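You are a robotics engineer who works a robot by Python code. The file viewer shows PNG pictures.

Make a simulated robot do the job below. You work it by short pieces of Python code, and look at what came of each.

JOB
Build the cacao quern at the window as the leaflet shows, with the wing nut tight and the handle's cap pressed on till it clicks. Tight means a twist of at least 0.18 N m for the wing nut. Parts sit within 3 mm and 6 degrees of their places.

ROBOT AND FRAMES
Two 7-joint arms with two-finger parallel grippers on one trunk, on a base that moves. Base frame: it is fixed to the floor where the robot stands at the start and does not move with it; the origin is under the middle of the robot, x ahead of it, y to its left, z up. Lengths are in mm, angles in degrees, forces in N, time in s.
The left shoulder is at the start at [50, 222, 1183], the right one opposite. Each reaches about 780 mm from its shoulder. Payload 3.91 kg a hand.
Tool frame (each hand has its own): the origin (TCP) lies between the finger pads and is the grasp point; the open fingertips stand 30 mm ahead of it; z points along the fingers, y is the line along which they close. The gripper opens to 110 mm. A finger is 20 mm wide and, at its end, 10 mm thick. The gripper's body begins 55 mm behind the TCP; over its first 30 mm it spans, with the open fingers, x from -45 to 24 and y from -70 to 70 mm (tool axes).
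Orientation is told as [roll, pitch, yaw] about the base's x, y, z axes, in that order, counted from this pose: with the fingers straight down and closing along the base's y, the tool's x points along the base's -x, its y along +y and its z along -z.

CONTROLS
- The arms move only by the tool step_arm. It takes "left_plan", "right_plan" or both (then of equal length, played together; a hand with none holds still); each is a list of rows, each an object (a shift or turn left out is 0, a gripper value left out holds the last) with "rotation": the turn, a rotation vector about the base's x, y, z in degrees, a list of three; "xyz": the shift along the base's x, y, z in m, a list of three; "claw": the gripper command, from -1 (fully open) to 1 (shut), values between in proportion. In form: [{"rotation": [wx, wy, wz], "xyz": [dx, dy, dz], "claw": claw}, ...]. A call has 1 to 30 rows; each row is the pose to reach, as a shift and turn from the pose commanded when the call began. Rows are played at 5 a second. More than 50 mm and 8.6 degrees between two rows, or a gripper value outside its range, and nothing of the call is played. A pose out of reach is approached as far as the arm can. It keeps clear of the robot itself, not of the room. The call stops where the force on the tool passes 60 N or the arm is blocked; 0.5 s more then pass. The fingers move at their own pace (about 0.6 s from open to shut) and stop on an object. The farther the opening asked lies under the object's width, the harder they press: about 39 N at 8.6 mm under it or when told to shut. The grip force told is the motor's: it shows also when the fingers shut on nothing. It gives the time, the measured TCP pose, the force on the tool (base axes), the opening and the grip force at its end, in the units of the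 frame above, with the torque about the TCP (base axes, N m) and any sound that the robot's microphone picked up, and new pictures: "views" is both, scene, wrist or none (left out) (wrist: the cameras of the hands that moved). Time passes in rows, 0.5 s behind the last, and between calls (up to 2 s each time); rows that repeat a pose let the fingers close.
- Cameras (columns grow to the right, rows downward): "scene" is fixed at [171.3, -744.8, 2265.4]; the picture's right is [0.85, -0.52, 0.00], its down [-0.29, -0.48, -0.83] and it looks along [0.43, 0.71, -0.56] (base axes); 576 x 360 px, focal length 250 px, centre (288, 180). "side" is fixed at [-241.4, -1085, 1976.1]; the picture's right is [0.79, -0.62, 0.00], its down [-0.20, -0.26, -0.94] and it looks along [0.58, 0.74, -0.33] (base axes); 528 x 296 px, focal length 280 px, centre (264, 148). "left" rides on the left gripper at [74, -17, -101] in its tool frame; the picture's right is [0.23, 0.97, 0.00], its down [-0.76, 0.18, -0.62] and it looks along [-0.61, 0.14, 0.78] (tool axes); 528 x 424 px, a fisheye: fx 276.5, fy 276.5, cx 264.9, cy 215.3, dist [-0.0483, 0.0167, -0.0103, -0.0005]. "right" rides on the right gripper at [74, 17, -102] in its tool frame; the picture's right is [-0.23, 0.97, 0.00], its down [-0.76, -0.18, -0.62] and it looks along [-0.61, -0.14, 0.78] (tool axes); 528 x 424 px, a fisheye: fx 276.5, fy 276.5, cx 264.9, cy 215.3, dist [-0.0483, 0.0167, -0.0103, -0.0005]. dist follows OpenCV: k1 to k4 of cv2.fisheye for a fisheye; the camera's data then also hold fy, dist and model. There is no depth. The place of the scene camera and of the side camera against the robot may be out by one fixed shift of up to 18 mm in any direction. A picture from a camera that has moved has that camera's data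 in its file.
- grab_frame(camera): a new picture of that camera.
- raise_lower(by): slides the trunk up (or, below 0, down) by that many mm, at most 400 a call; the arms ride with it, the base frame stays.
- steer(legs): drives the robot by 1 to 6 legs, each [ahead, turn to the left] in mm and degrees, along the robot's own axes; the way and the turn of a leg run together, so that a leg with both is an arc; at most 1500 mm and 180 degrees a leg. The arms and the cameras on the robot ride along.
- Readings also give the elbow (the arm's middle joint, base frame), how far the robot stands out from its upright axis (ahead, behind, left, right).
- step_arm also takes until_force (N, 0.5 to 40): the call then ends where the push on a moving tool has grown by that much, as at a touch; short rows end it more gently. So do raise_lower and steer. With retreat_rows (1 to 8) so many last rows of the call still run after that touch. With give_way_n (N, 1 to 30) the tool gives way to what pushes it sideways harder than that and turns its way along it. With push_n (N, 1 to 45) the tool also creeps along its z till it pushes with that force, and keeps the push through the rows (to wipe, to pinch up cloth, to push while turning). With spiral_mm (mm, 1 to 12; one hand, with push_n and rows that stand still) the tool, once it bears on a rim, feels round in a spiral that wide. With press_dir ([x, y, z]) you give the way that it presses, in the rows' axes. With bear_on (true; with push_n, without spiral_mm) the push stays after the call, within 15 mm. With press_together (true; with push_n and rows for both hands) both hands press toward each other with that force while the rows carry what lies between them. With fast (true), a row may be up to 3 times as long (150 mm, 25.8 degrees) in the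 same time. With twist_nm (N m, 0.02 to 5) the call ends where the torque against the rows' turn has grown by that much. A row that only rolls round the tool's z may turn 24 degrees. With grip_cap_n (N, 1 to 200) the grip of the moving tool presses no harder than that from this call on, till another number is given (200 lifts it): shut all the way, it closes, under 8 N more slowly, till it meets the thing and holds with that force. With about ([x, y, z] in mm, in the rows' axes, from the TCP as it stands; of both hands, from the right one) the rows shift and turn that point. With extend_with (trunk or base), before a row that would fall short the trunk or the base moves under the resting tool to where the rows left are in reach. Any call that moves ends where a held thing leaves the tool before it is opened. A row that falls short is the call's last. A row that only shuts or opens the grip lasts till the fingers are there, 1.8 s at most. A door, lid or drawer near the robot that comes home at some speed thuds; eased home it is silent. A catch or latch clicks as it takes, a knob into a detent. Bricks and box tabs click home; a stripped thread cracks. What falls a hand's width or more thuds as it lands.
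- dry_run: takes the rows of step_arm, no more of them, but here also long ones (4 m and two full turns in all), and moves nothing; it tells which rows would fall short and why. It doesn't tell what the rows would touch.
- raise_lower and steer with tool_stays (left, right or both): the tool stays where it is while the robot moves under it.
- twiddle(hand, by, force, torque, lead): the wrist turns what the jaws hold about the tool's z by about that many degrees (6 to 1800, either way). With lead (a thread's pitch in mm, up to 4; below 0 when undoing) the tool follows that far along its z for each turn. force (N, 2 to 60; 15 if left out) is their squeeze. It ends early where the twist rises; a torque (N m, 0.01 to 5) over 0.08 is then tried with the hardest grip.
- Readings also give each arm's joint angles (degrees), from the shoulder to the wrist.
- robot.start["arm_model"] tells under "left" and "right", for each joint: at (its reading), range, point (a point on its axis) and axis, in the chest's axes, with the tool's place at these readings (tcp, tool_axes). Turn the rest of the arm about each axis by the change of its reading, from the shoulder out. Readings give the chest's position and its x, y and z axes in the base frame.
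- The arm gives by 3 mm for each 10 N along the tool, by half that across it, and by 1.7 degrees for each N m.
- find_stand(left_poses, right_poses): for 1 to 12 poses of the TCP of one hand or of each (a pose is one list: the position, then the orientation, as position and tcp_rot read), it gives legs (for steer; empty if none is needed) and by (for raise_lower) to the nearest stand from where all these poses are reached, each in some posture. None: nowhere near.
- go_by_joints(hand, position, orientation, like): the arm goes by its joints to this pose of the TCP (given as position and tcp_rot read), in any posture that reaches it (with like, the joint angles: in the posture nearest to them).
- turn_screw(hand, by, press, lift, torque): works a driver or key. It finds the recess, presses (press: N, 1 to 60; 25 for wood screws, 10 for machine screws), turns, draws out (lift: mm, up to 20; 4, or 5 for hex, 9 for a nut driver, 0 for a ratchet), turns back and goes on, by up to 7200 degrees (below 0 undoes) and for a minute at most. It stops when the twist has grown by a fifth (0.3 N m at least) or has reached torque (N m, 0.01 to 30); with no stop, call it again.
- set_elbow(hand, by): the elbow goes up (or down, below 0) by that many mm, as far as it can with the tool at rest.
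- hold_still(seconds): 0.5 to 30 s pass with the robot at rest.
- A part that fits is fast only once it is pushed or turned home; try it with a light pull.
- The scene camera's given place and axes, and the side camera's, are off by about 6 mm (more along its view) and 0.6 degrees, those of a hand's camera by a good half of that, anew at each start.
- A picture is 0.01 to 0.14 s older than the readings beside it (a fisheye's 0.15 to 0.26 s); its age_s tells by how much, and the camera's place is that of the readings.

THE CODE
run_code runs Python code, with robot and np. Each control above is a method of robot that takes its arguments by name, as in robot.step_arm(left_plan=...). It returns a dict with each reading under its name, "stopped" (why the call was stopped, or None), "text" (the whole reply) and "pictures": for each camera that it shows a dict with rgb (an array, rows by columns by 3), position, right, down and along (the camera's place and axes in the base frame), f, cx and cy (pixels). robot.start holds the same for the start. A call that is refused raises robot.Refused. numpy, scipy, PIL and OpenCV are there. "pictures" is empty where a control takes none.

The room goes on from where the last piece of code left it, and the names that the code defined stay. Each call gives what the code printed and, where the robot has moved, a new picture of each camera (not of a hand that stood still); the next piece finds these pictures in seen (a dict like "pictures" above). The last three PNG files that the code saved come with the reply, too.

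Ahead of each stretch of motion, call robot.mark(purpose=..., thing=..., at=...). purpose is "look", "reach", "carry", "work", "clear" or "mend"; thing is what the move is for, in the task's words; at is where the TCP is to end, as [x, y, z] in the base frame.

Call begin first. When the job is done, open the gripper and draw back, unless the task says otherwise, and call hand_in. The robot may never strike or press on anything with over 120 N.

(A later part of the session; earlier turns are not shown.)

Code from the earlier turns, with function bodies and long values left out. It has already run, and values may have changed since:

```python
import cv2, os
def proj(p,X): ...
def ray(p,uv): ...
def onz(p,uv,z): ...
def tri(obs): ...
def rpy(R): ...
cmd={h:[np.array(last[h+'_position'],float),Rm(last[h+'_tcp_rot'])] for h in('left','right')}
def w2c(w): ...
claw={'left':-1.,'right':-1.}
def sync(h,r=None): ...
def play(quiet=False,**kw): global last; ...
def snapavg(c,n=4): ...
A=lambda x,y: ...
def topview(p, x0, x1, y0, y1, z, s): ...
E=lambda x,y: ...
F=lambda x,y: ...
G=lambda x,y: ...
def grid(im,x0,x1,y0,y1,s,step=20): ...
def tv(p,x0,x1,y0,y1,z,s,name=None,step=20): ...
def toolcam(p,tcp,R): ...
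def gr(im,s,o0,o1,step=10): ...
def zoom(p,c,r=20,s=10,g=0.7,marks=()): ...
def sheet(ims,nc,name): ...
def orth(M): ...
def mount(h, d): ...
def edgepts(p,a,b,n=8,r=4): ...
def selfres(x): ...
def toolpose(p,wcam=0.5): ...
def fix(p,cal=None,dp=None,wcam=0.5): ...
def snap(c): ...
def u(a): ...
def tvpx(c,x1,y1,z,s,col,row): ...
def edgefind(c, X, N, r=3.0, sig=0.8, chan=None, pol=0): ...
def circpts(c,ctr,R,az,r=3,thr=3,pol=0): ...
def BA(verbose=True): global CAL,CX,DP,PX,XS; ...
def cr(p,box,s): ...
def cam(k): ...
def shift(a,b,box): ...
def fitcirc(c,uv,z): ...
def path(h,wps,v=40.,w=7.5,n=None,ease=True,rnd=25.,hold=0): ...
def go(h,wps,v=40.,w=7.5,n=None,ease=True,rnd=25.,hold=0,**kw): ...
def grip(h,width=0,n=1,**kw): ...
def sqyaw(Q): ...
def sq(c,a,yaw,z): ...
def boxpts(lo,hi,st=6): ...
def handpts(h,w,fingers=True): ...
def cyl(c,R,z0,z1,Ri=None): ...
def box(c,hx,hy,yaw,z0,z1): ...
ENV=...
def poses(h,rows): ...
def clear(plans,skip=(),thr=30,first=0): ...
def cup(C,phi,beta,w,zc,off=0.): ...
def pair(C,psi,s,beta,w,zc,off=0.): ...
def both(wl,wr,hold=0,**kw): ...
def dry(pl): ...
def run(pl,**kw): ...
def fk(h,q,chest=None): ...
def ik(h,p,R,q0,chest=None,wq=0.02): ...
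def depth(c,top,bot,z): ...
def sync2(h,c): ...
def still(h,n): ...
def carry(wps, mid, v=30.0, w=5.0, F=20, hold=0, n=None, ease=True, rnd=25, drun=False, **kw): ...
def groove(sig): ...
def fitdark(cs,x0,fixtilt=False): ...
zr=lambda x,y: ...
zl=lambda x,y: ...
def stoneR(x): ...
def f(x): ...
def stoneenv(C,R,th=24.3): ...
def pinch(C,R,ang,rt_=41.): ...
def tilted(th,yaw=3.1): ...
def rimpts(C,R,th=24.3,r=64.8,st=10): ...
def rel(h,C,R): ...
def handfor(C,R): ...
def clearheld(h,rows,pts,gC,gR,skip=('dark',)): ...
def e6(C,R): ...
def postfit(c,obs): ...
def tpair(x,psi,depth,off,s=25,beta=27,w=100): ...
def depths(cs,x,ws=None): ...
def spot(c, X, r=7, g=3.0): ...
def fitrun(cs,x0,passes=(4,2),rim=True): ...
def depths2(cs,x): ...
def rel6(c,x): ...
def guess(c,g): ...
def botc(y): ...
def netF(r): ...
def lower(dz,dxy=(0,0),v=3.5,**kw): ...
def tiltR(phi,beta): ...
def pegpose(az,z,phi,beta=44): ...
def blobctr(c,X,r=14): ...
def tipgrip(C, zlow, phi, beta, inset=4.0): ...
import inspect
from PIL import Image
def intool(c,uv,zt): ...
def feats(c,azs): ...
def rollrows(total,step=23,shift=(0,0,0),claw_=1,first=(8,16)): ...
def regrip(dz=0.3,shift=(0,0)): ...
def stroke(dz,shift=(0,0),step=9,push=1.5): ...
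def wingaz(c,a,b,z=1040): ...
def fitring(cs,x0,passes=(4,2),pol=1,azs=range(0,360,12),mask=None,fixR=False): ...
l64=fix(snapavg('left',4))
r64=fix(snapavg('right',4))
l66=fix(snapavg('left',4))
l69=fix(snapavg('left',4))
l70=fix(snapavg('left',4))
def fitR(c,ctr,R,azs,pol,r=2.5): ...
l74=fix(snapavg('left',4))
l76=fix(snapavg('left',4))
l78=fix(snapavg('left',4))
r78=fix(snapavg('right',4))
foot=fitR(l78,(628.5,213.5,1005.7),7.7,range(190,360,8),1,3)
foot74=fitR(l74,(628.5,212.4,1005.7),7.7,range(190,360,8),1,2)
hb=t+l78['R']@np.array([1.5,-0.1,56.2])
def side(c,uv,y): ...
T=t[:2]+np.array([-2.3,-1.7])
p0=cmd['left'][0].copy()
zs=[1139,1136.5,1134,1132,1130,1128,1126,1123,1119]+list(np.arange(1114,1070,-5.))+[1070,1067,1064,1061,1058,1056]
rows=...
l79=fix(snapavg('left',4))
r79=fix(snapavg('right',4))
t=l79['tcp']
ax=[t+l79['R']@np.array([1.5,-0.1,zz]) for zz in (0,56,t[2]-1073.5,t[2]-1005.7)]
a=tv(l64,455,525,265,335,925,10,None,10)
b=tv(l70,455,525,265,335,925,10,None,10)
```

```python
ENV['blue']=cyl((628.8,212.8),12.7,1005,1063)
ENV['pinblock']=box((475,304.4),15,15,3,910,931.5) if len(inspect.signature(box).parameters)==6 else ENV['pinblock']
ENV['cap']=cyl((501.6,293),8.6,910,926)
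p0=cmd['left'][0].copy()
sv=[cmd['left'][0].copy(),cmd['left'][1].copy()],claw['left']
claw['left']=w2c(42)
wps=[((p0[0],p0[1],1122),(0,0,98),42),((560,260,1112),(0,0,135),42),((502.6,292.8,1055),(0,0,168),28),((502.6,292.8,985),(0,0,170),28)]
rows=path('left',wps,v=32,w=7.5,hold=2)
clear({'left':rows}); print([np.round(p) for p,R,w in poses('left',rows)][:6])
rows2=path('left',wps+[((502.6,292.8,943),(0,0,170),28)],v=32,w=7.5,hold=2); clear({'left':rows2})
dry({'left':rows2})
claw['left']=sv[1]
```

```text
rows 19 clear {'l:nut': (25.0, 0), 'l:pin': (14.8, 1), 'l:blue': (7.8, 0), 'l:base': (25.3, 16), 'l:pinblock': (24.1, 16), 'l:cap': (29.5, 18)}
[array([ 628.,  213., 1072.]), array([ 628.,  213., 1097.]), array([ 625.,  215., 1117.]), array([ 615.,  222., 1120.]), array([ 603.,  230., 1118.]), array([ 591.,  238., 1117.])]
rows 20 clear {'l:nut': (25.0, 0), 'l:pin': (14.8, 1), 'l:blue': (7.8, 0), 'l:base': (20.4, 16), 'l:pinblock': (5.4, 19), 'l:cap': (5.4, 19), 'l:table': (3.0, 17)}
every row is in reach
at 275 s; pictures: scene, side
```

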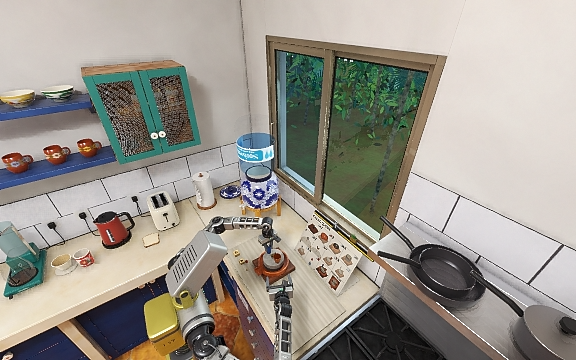

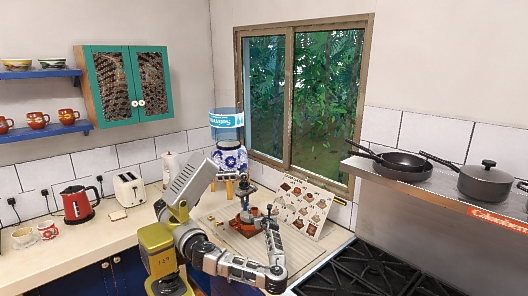

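```python
robot.mark(purpose='clear',thing='blue handle',at=[628.2,213.3,1118])
r=grip('left',42,1,grip_cap_n=200)
l80=fix(snapavg('left',4))
robot.mark(purpose='reach',thing='red cap',at=[502.6,292.8,943])
r=play(left_plan=rows)
l81=fix(snapavg('left',4)); r81=fix(snapavg('right',4))
t=l81['tcp']; print(t,rpy(l81['R']))
ax=[t+l81['R']@np.array([0,0,t[2]-zz]) for zz in (925,910)]
sheet([zoom(l81,(262,150),45,9,marks=proj(l81,ax)),zoom(r81,(262,100),45,9)],2,'a.png')
```

```text
left p [ 628.2  213.  1062.3] rot [ 0.   0.1 95. ] F [ 0.2  0.4 -0.4] T [-0.02  0.    0.  ] w 42.2 g 0.1 q [ 97.  34. -91.  72. -85.  94. -47.]
t 275.1 stopped: None {'left_mean force': [0.24, 0.11, 0.22], 'right_mean force': [-0.18, -0.13, 0.06], "left joints allow a turn about the tool's z of": [120.0, -220.0], 'stops so far': '2, the hardest at 104 N'}
left p [503.1 288.9 982.9] rot [ -0.1   0.1 169.9] F [ 0.5  0.1 -0.2] T [-0.01  0.01 -0.01] w 28.0 g 0.1 q [ 91.  63. -97. 109. -91.  85.  35.]
t 279.0 stopped: None {'left_mean force': [0.26, -0.18, -0.31], 'right_mean force': [-0.19, 0.12, 0.36], "left joints allow a turn about the tool's z of": [200.0, -130.0], 'stops so far': '2, the hardest at 104 N'}
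[502.36 289.55 983.29] [ -0.13   0.08 169.95]
at 279 s; pictures: scene, left, side, a.png
```

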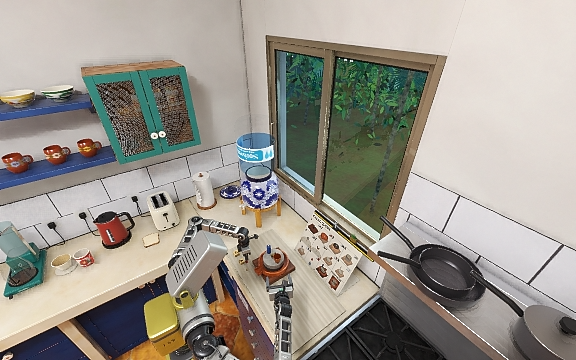

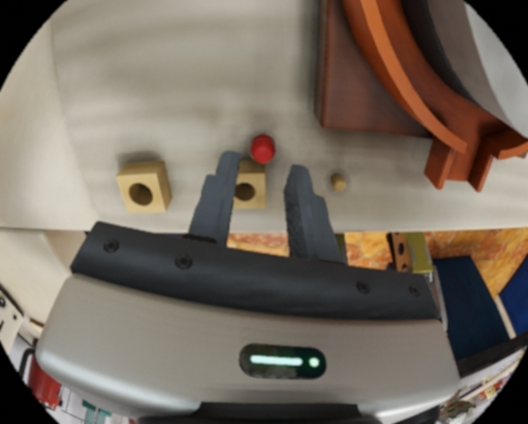

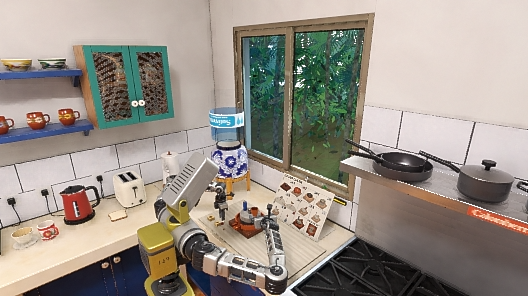

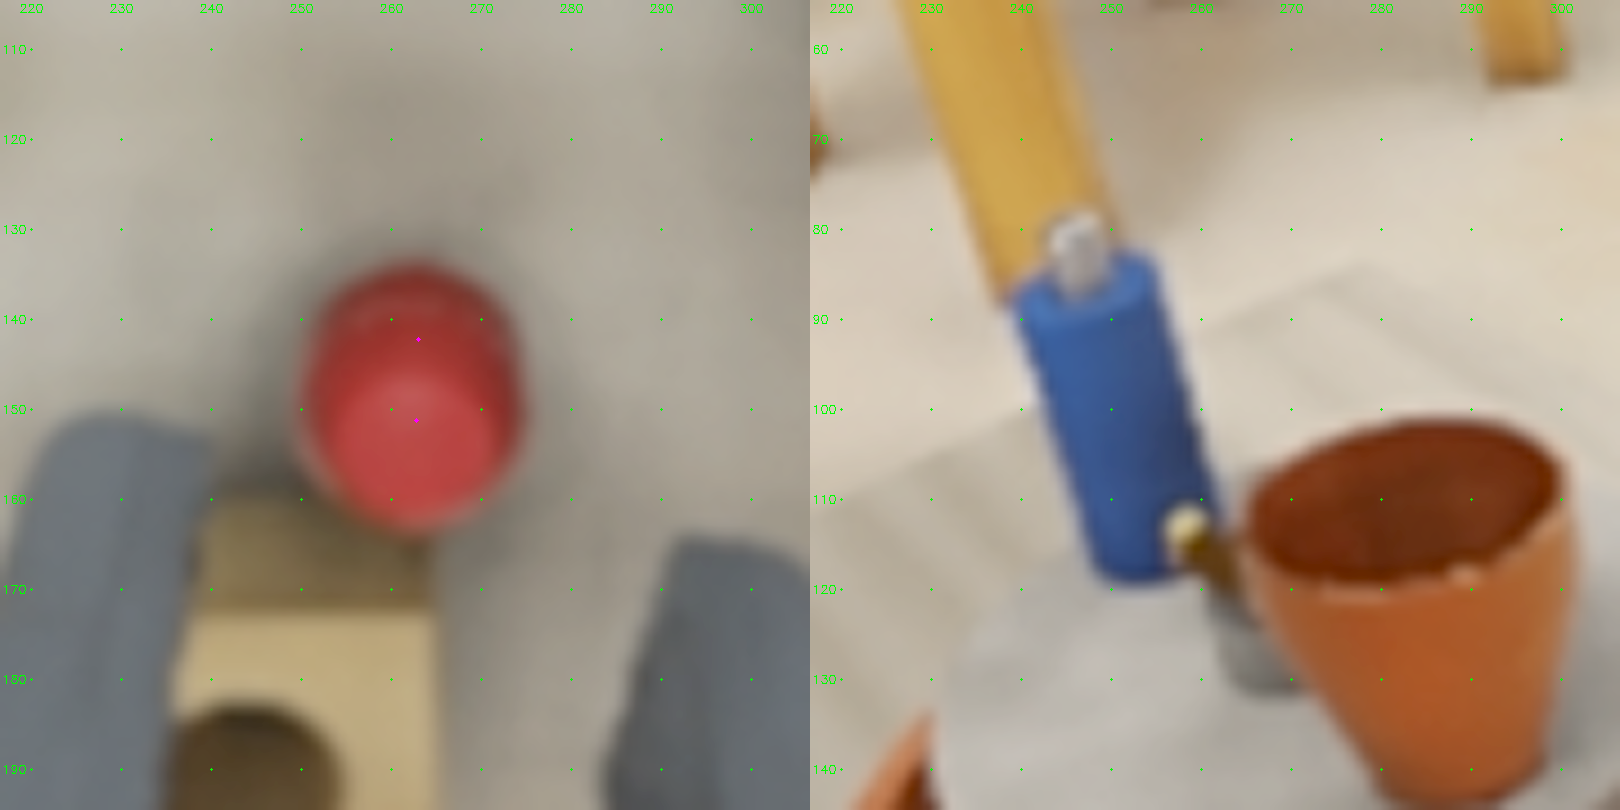

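```python
a=onz(l81,[(262.4,154.3)],925)[0]; b=fitR(l81,(500.5,290,910),8.5,range(-70,51,8),0,2.5); print(a.round(2),b)
hc=onz(l81,[(264.8,172.5),(238.5,172.3)],931); print('holder edge',hc.round(1))
C=(a[:2]+b[0][:2])/2; T=C+1.0*u(-10)[:2]; print(C,T)
sync2('left',l81)
r=go('left',[((*T,972),(0,0,170),None),((*T,943),None,None)],v=5,ease=False,hold=2,until_force=3)
l82=fix(snapavg('left',4))
t=l82['tcp']; print(t,rpy(l82['R']))
ax=[t+l82['R']@np.array([0,0,t[2]-zz]) for zz in (925,910)]
sheet([zoom(l82,(262,180),50,9,marks=proj(l82,ax)),zoom(snapavg('right',3),(190,160),25,18)],2,'a.png')
```

```text
[500.15 289.82 925.  ] (array([500.55, 289.91, 910.  ]), 16, 0.09)
holder edge [[489.6 287.7 931. ]
 [489.  305.1 931. ]]
[500.35 289.86] [501.33 289.69]
left p [502.3 293.4 943.4] rot [  0.3  -0.1 169.9] F [ 0.2  0.5 -0.9] T [0.02 0.01 0.02] w 28.0 g 0.0 q [ 87.  63. -98. 107. -95.  80.  34.]
t 281.7 stopped: None {'left_mean force': [0.01, -0.01, 0.07], 'right_mean force': [-0.13, -0.15, 0.0], "left joints allow a turn about the tool's z of": [200.0, -130.0], 'stops so far': '2, the hardest at 104 N'}
[501.51 293.45 943.76] [  0.24  -0.08 169.89]
at 282 s; pictures: scene, left, side, a.png
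```

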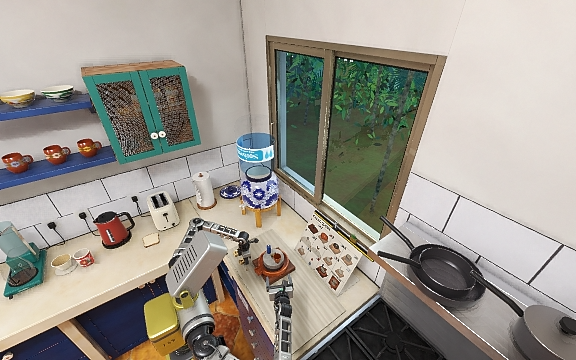

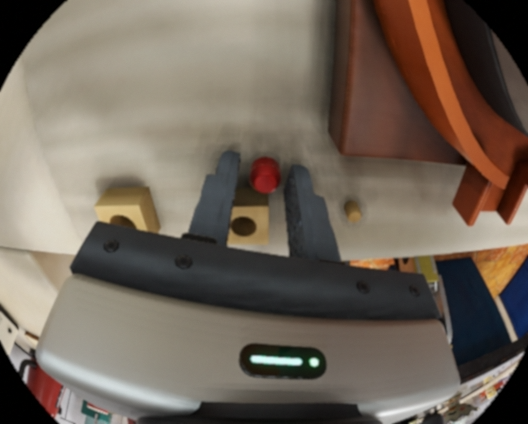

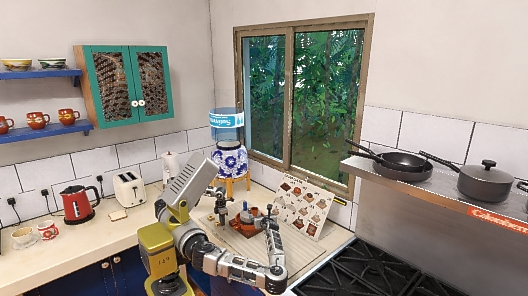

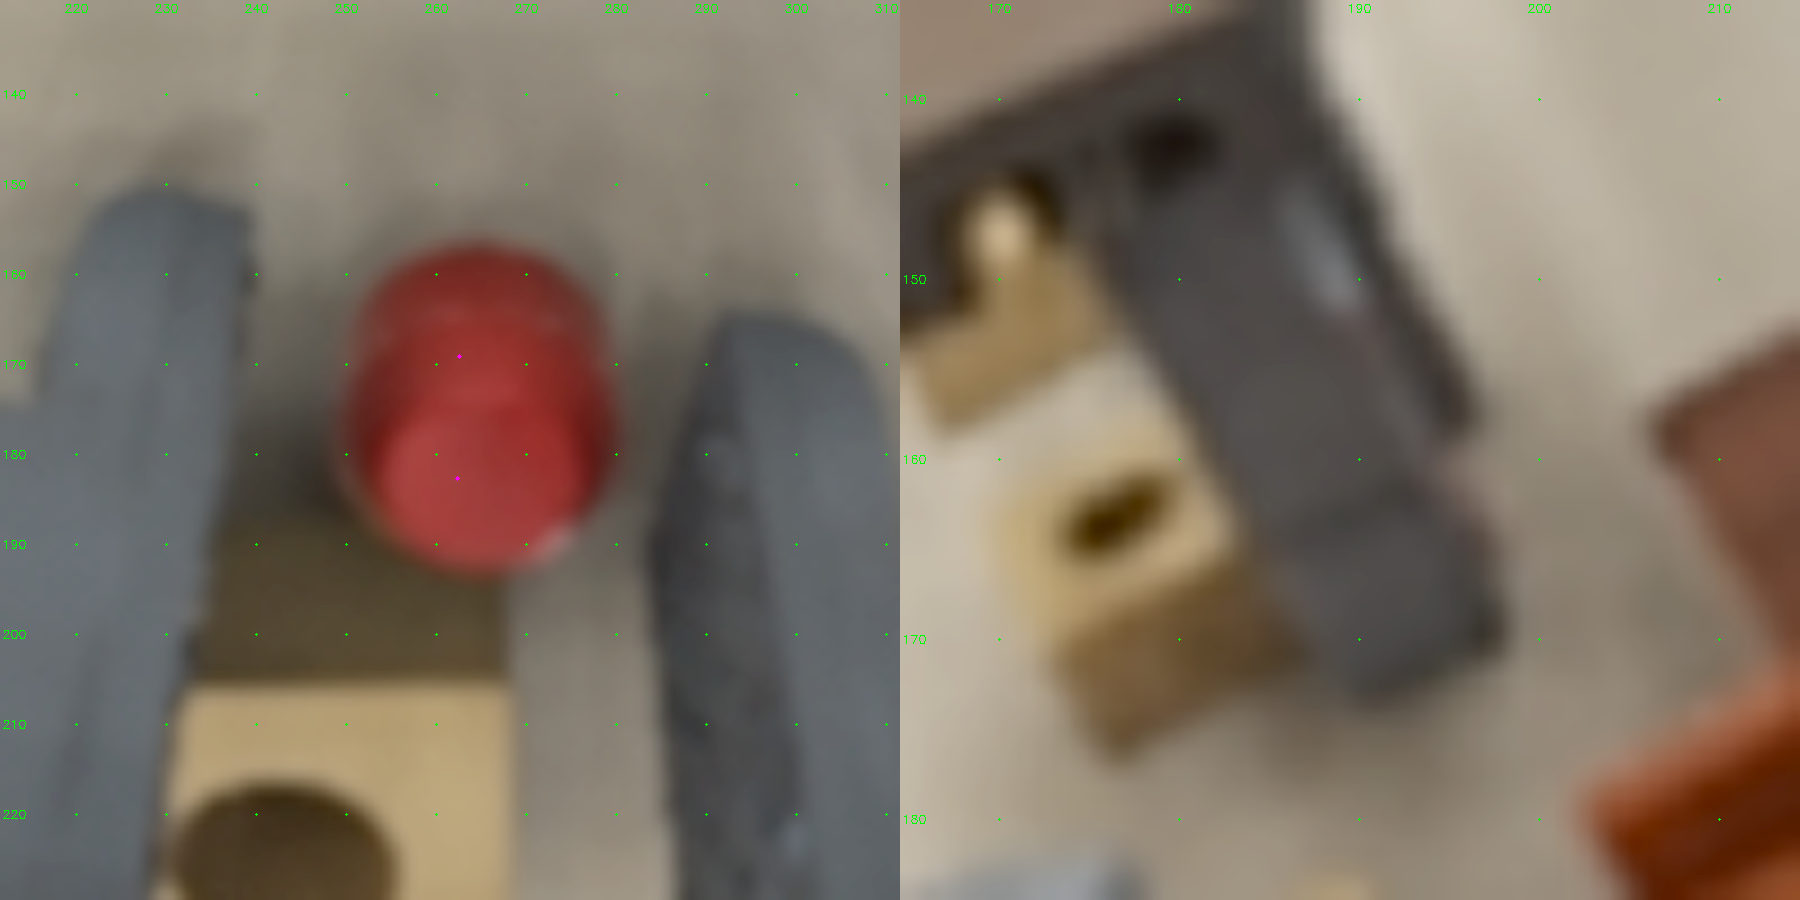

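```python
d=(1.5*l82['R'][:,1]+np.array([0,0,-1.5]))/1000
op=claw['left']
r=play(left_plan=[{'xyz':d.tolist(),'rotation':[0,0,0],'claw':op}]*2+[{'xyz':d.tolist(),'rotation':[0,0,0],'claw':1}])
l83=fix(snapavg('left',4))
t=l83['tcp']; print(t,rpy(l83['R']))
ax=[t+l83['R']@np.array([0,0,t[2]-zz]) for zz in (925,910)]
sheet([zoom(l83,(262,180),50,9,marks=proj(l83,ax))],1,'a.png')
```

```text
left p [501.8 292.7 942.5] rot [  0.3  -0.1 169.9] F [-0.3 -0.8  0.6] T [0.01 0.   0.02] w 17.0 g 39.3 q [ 86.  63. -98. 107. -95.  80.  35.]
t 282.7 stopped: None {'left_mean force': [-0.29, -0.01, -0.09], 'right_mean force': [-0.09, -0.04, 0.05], "left joints allow a turn about the tool's z of": [200.0, -130.0], 'stops so far': '2, the hardest at 104 N'}
[501.53 292.35 942.26] [  0.3   -0.02 169.88]
at 283 s; pictures: scene, left, side, a.png
```

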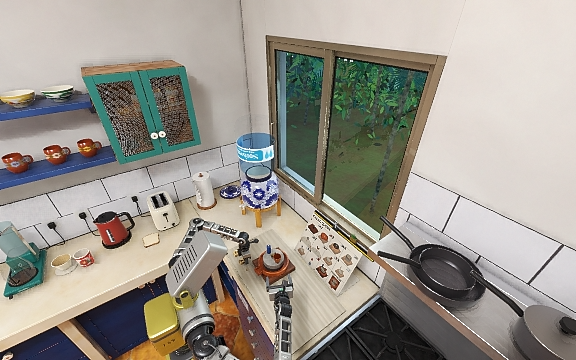

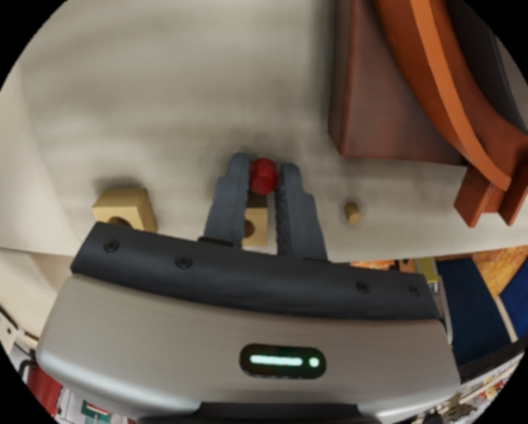

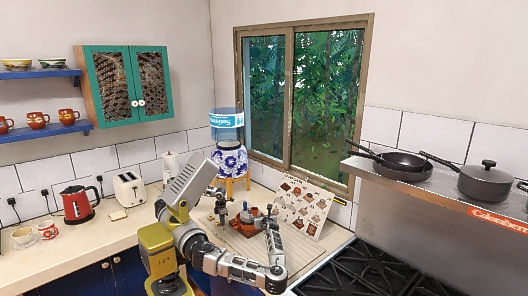

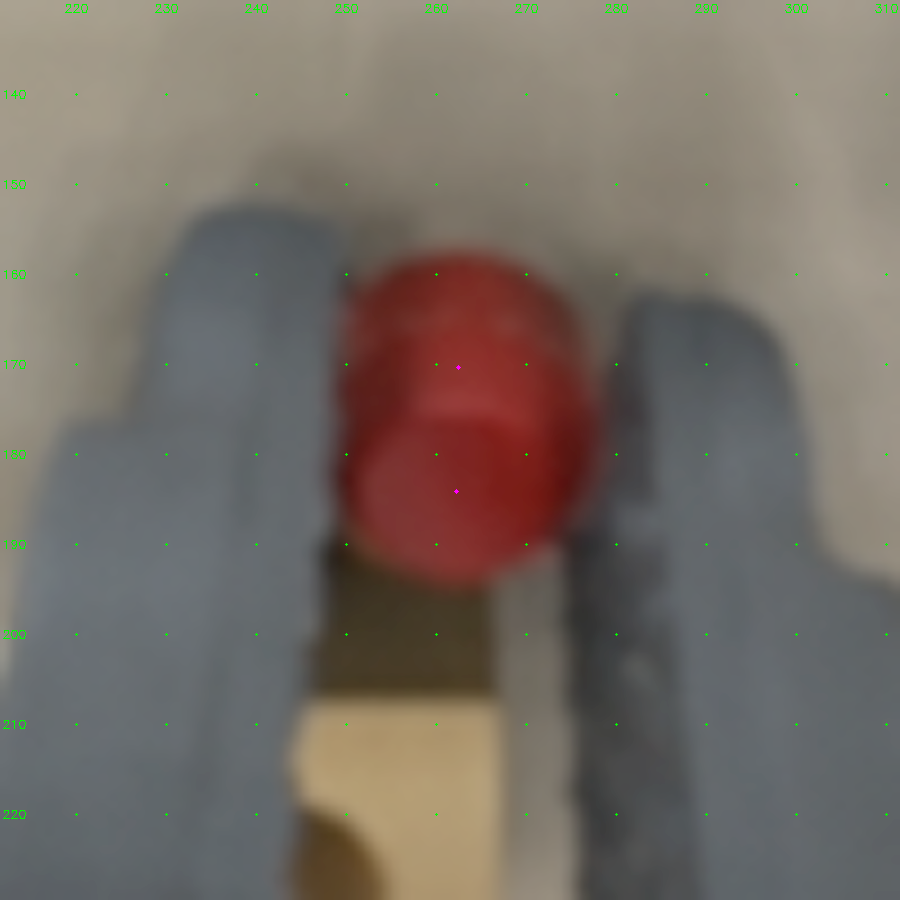

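```python
cb=fitR(l83,(501,292,910),8.6,range(-65,46,7),0,2.5); CT=l83['R'].T@(cb[0]-l83['tcp']); print(cb,CT)
ENV.pop('cap',None)
robot.mark(purpose='carry',thing='red cap',at=[628.5,213.2,1096])
p0=cmd['left'][0].copy()
wps=[((p0[0],p0[1],1010),(0,0,168),None),((545,265,1115),(0,0,135),None),((628.5,213.2,1150),(0,0,97),None),((628.5,213.2,1135),(0,0,95),None)]
rows=path('left',wps,v=32,w=7.5,hold=2)
clear({'left':rows})
r=play(left_plan=rows)
l84=fix(snapavg('left',4)); r84=fix(snapavg('right',4))
t=l84['tcp']; print(t,rpy(l84['R']))
ax=[t+l84['R']@np.array([CT[0],CT[1],zz]) for zz in (17,32.3,t[2]-1073.5,t[2]-1062.3)]
sheet([zoom(l84,(262,155),40,11,marks=proj(l84,ax)),zoom(r84,(243,72),40,11,marks=proj(r84,ax))],2,'a.png')
```

```text
(array([501.32, 292.21, 910.  ]), 16, 0.07) [-0.17  0.01 32.26]
rows 17 clear {'l:table': (11.0, 0), 'l:base': (24.4, 0), 'l:pinblock': (0.5, 0), 'l:pin': (30.0, 16)}
left p [ 629.8  217.7 1137. ] rot [ 0.1 -0.2 95.1] F [-0.3 -0.1  0.6] T [ 0.02  0.   -0.06] w 17.0 g 39.3 q [103.  32. -87.  67. -84. 103. -49.]
t 286.2 stopped: None {'left_mean force': [0.22, -0.51, -0.1], 'right_mean force': [-0.16, 0.08, 0.25], "left joints allow a turn about the tool's z of": [120.0, -220.0], 'stops so far': '2, the hardest at 104 N'}
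[ 629.73  217.53 1137.15] [ 0.12 -0.24 95.11]
at 286 s; pictures: scene, left, side, a.png
```

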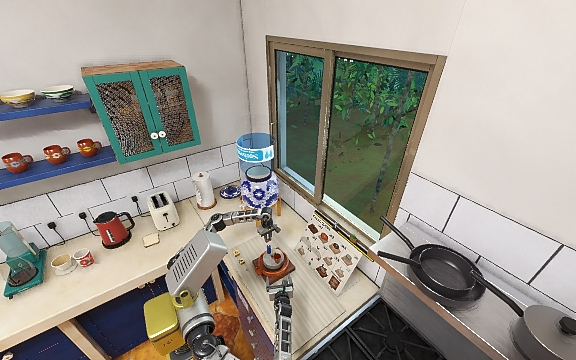

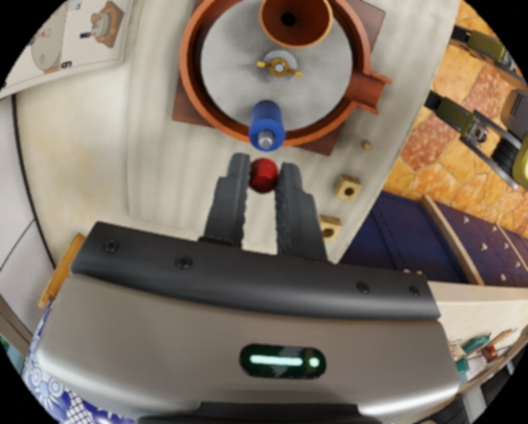

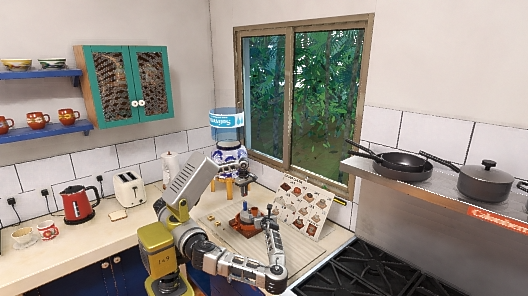

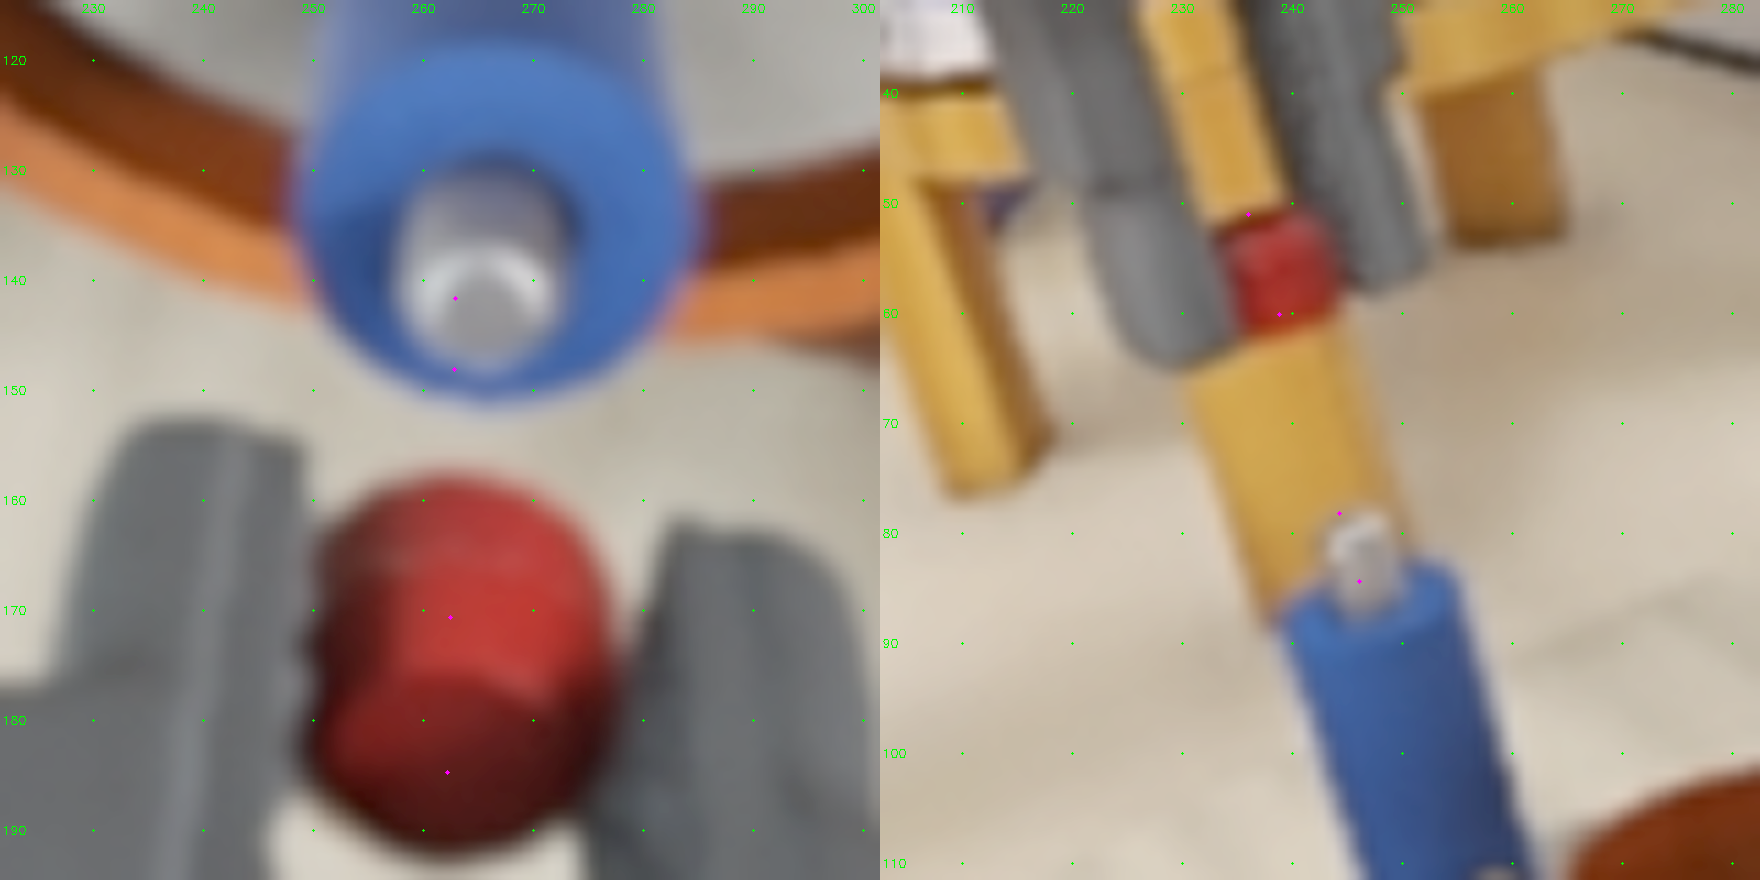

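```python
print('pin top',tri([(l84,(265.4,143.2)),(r84,(245.9,79.6))]),onz(l84,[(265.4,143.2)],1073.3).round(2))
print('handle top',fitR(l84,(628,213.3,1062.3),12.6,range(-10,200,8),1,3), tri([(l84,(266.8,134.8)),(r84,(247.4,85.6))]))
cb=fitR(l84,t+l84['R']@CT,8.6,range(220,331,7),-1,2); print('cap bottom',cb,l84['R'].T@(cb[0]-t))
print('right cam: pin',side(r84,(245.9,79.8),213.5),'cap',side(r84,(239.3,60),217.5))
```

```text
pin top (array([ 629.49,  214.13, 1072.19]), [array([-0.7, -0.7]), array([-0.5, -0. ])]) [[ 629.01  214.02 1073.3 ]]
handle top (array([ 628.66,  212.5 , 1062.3 ]), 21, 0.21) (array([ 628.83,  211.87, 1062.56]), [array([-0.2, -0.2]), array([-0.2, -0. ])])
cap bottom (array([ 629.63,  217.83, 1104.9 ]), 0, nan) [-0.17  0.01 32.26]
right cam: pin [ 629.9   213.5  1071.84] cap [ 630.26  217.5  1104.79]
at 286 s; pictures: none, as the robot has not moved
```

```python
sync2('left',l84)
T=t[:2]+np.array([-0.45,-3.85]); p0=cmd['left'][0].copy()
zs=[1132,1127,1122,1117,1113,1110,1107.5,1105.5,1103.5,1101.5,1099.5,1097.5,1095.5,1093.5]
rows=[{'xyz':[(T[0]-p0[0])/1000*min(1,(i+1)/3),(T[1]-p0[1])/1000*min(1,(i+1)/3),(z-p0[2])/1000],'rotation':[0,0,0],'claw':1} for i,z in enumerate(zs)]
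r=play(left_plan=rows,until_force=4)
l85=fix(snapavg('left',4)); r85=fix(snapavg('right',4))
t=l85['tcp']; print(t,rpy(l85['R']))
ax=[t+l85['R']@np.array([CT[0],CT[1],zz]) for zz in (17,32.3,t[2]-1062.3)]
sheet([zoom(l85,(262,165),40,11,marks=proj(l85,ax)),zoom(r85,(245,80),22,20,marks=proj(r85,ax))],2,'a.png')
```

```text
left p [ 628.4  210.7 1097.3] rot [ 0.1 -0.1 95.2] F [0.  0.5 2.1] T [-0.04  0.    0.02] w 17.0 g 38.7 q [ 99.  33. -88.  70. -85.  99. -47.]
t 289.6 stopped: stopped in row 14 (left hand): the force on the tool changed by as much as was asked; the commanded pose now lies on the row's line, as far along as the tool got {"left joints allow a turn about the tool's z of": [120.0, -220.0], 'stops so far': '2, the hardest at 104 N', 'stopped in row 14 (left hand)': "the force on the tool changed by as much as was asked; the commanded pose now lies on the row's line, as far along as the tool got"}
[ 627.79  211.27 1097.71] [ 0.12 -0.15 95.27]
at 290 s; pictures: scene, left, side, a.png
```

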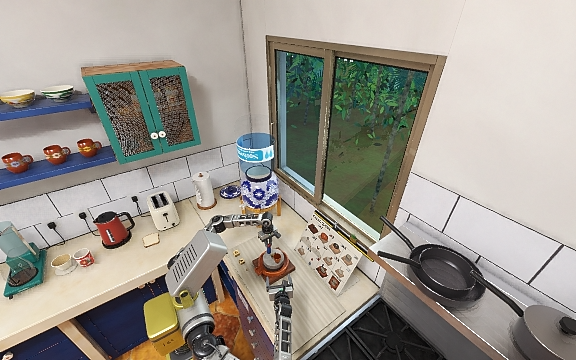

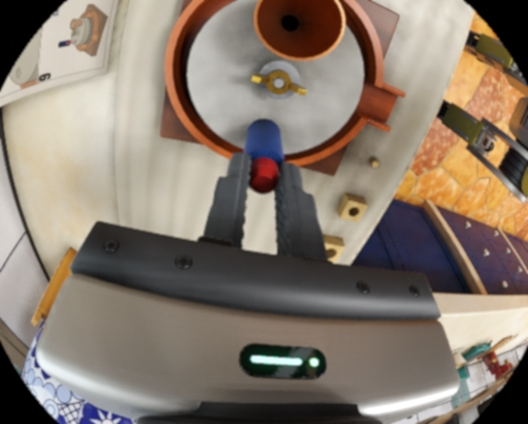

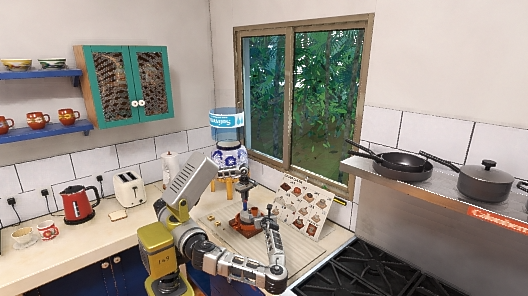

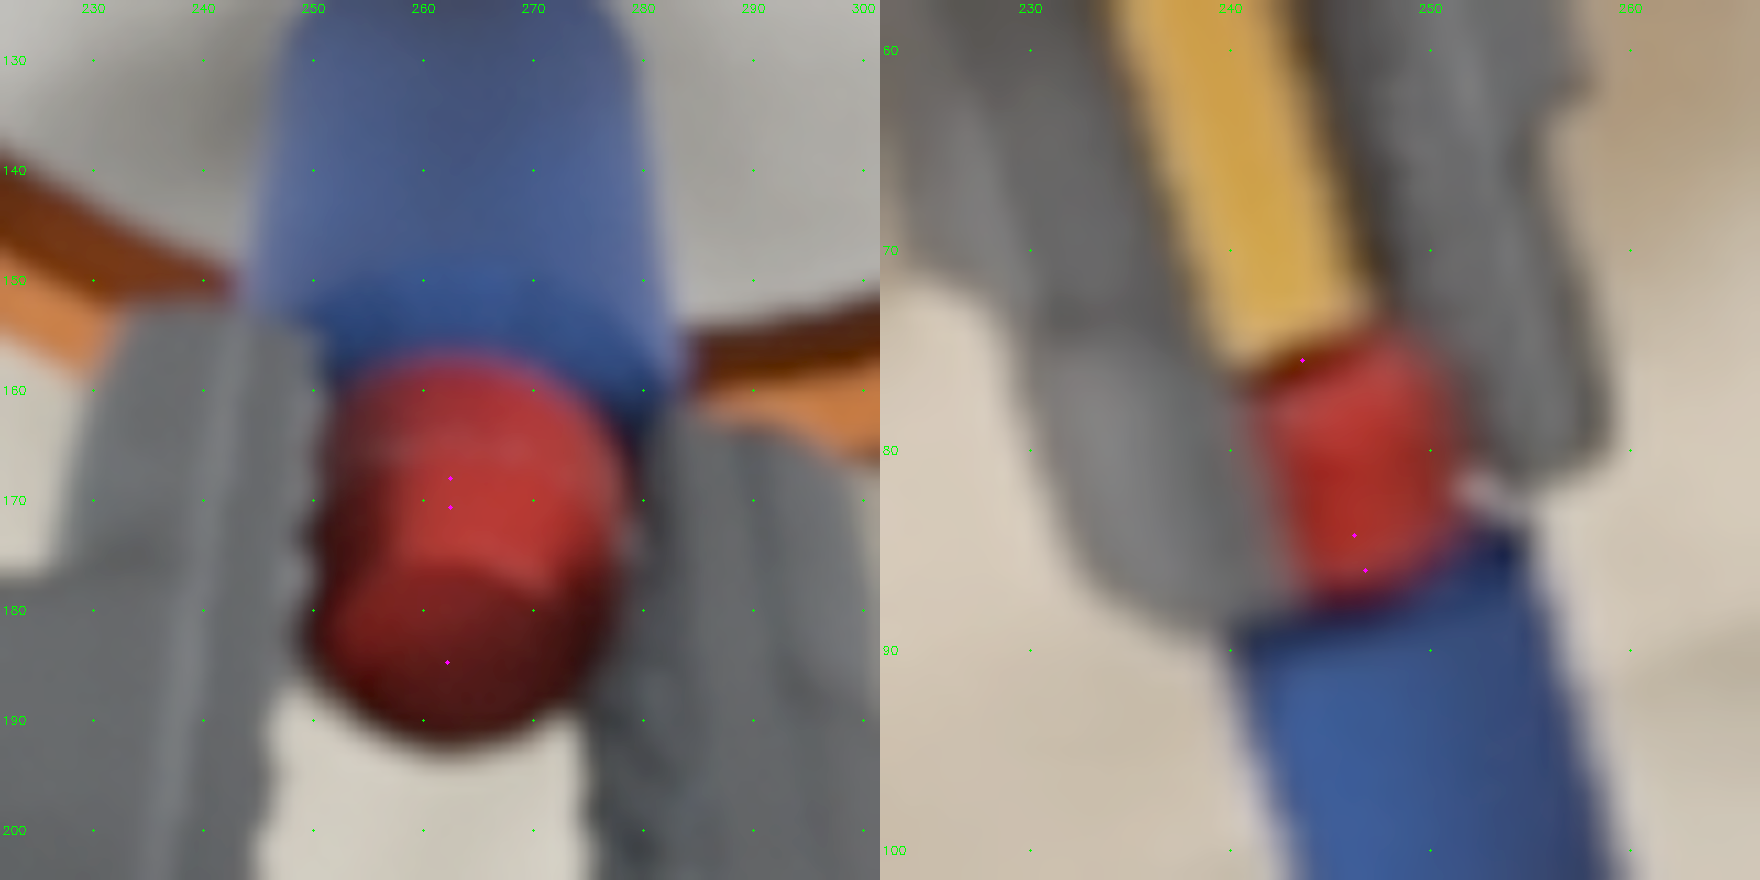

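```python
robot.mark(purpose='work',thing='red cap',at=[628.2,211.3,1095])
rows=[{'xyz':[0,0,-0.0012*k],'rotation':[0,0,0],'claw':1} for k in range(1,10)]
r=play(left_plan=rows,until_force=25)
print([l for l in r['text'].split('\n') if 'sound' in l.lower() or 'click' in l.lower() or 'heard' in l.lower()])
l86=fix(snapavg('left',4)); r86=fix(snapavg('right',4))
t=l86['tcp']; print(t,rpy(l86['R']))
ax=[t+l86['R']@np.array([CT[0],CT[1],zz]) for zz in (17,32.3,t[2]-1062.3)]
sheet([zoom(l86,(262,165),40,11,marks=proj(l86,ax)),zoom(r86,(245,80),22,20,marks=proj(r86,ax))],2,'a.png')
```

```text
left p [ 627.2  211.3 1095.7] rot [-0.5  0.2 95.2] F [ 1.   0.3 18.4] T [0.04 0.   0.  ] w 17.0 g 39.4 q [ 98.  34. -88.  71. -86.  98. -47.]
t 291.6 stopped: None {"left joints allow a turn about the tool's z of": [120.0, -220.0], 'heard': 'snap', 'stops so far': '2, the hardest at 104 N'}
['heard: snap']
[ 627.59  212.06 1095.97] [-0.52  0.11 95.2 ]
at 292 s; pictures: scene, side, a.png
```

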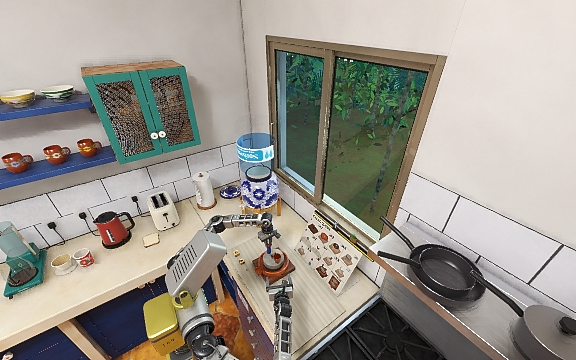

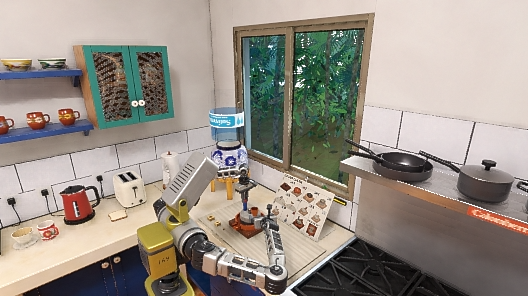

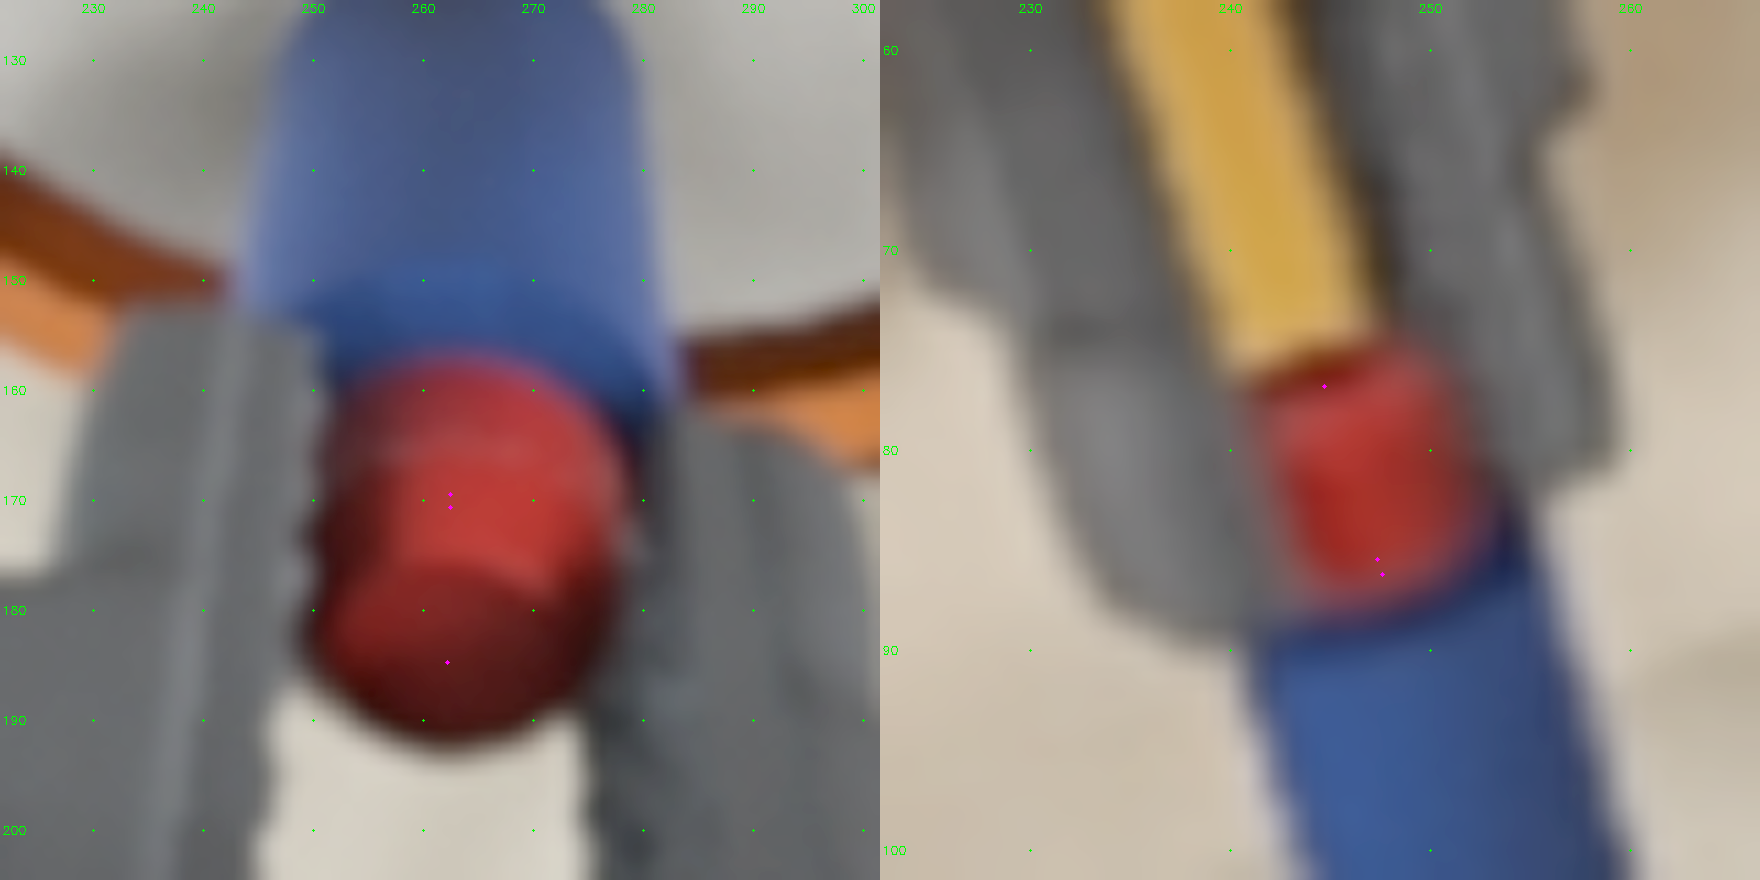

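```python
robot.mark(purpose='clear',thing='red cap',at=[540,260,1190])
r=play(left_plan=[{'xyz':[0,0,0.004],'rotation':[0,0,0],'claw':1},{'xyz':[0,0,0.0075],'rotation':[0,0,0],'claw':1}])
r=grip('left',60,1)
sync('left',r)
p0=cmd['left'][0].copy()
ENV['cap']=cyl((628.5,212.5),9,1062,1080)
wps=[((p0[0],p0[1],1140),None,60),((600,235,1185),(0,10,110),60),((545,265,1200),(0,22,135),60)]
rows=path('left',wps,v=30,w=7,hold=1)
clear({'left':rows}); dry({'left':rows})
```

```text
left p [ 627.4  211.6 1095.9] rot [-0.3  0.1 95.2] F [ 1.8 -1.1  5.9] T [-0.05 -0.1   0.  ] w 17.0 g 39.2 q [ 98.  34. -88.  71. -86.  99. -47.]
t 292.2 stopped: None {"left joints allow a turn about the tool's z of": [120.0, -220.0], 'stops so far': '2, the hardest at 104 N'}
left p [ 626.6  212.4 1096.6] rot [-0.3  0.1 95.2] F [-0.9  0.7 -0.1] T [-0.01  0.02  0.03] w 59.7 g 0.1 q [ 98.  34. -88.  71. -86.  98. -47.]
t 293.8 stopped: None {'left_mean force': [0.23, 0.03, 1.15], 'right_mean force': [0.0, 0.1, -0.07], "left joints allow a turn about the tool's z of": [120.0, -220.0], 'stops so far': '2, the hardest at 104 N'}
rows 12 clear {'l:pin': (22.3, 0), 'l:blue': (19.5, 0), 'l:cap': (19.3, 0)}
every row is in reach
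at 294 s; pictures: scene, left, side
```

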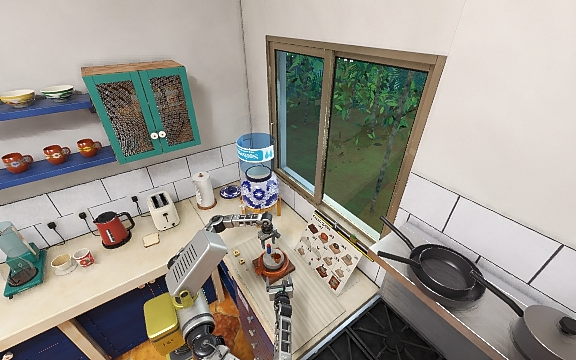

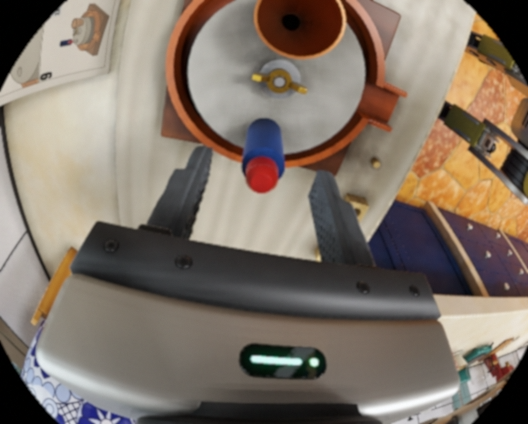

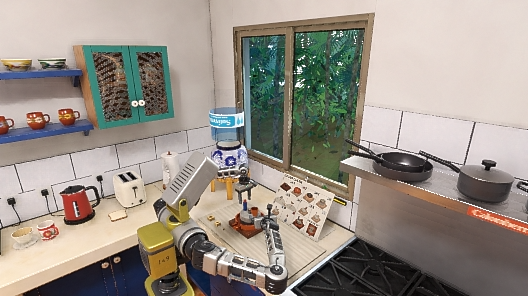

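```python
l87=fix(snapavg('left',4))
r=play(left_plan=rows)
l88=fix(snapavg('left',6)); r88=fix(snapavg('right',6))
sheet([zoom(l88,proj(l88,(633,165,1000))[0],110,4,0.85),zoom(r88,(275,150),110,4,0.85)],2,'a.png')
Image.fromarray(np.hstack([zoom(r88,(455,140),75,6,0.85),zoom(r88,(262,100),45,10,0.85)])).save('b.png')
```

```text
left p [ 546.9  264.2 1197.3] rot [ -0.1  21.8 135.2] F [-0.2 -0.3  0.1] T [ 0.04 -0.02  0.01] w 59.7 g 0.0 q [105.  61. -76.  99. -76.  93.  -3.]
t 296.4 stopped: None {"left joints allow a turn about the tool's z of": [170.0, -180.0], 'stops so far': '2, the hardest at 104 N'}
at 296 s; pictures: scene, left, side, a.png, b.png
```

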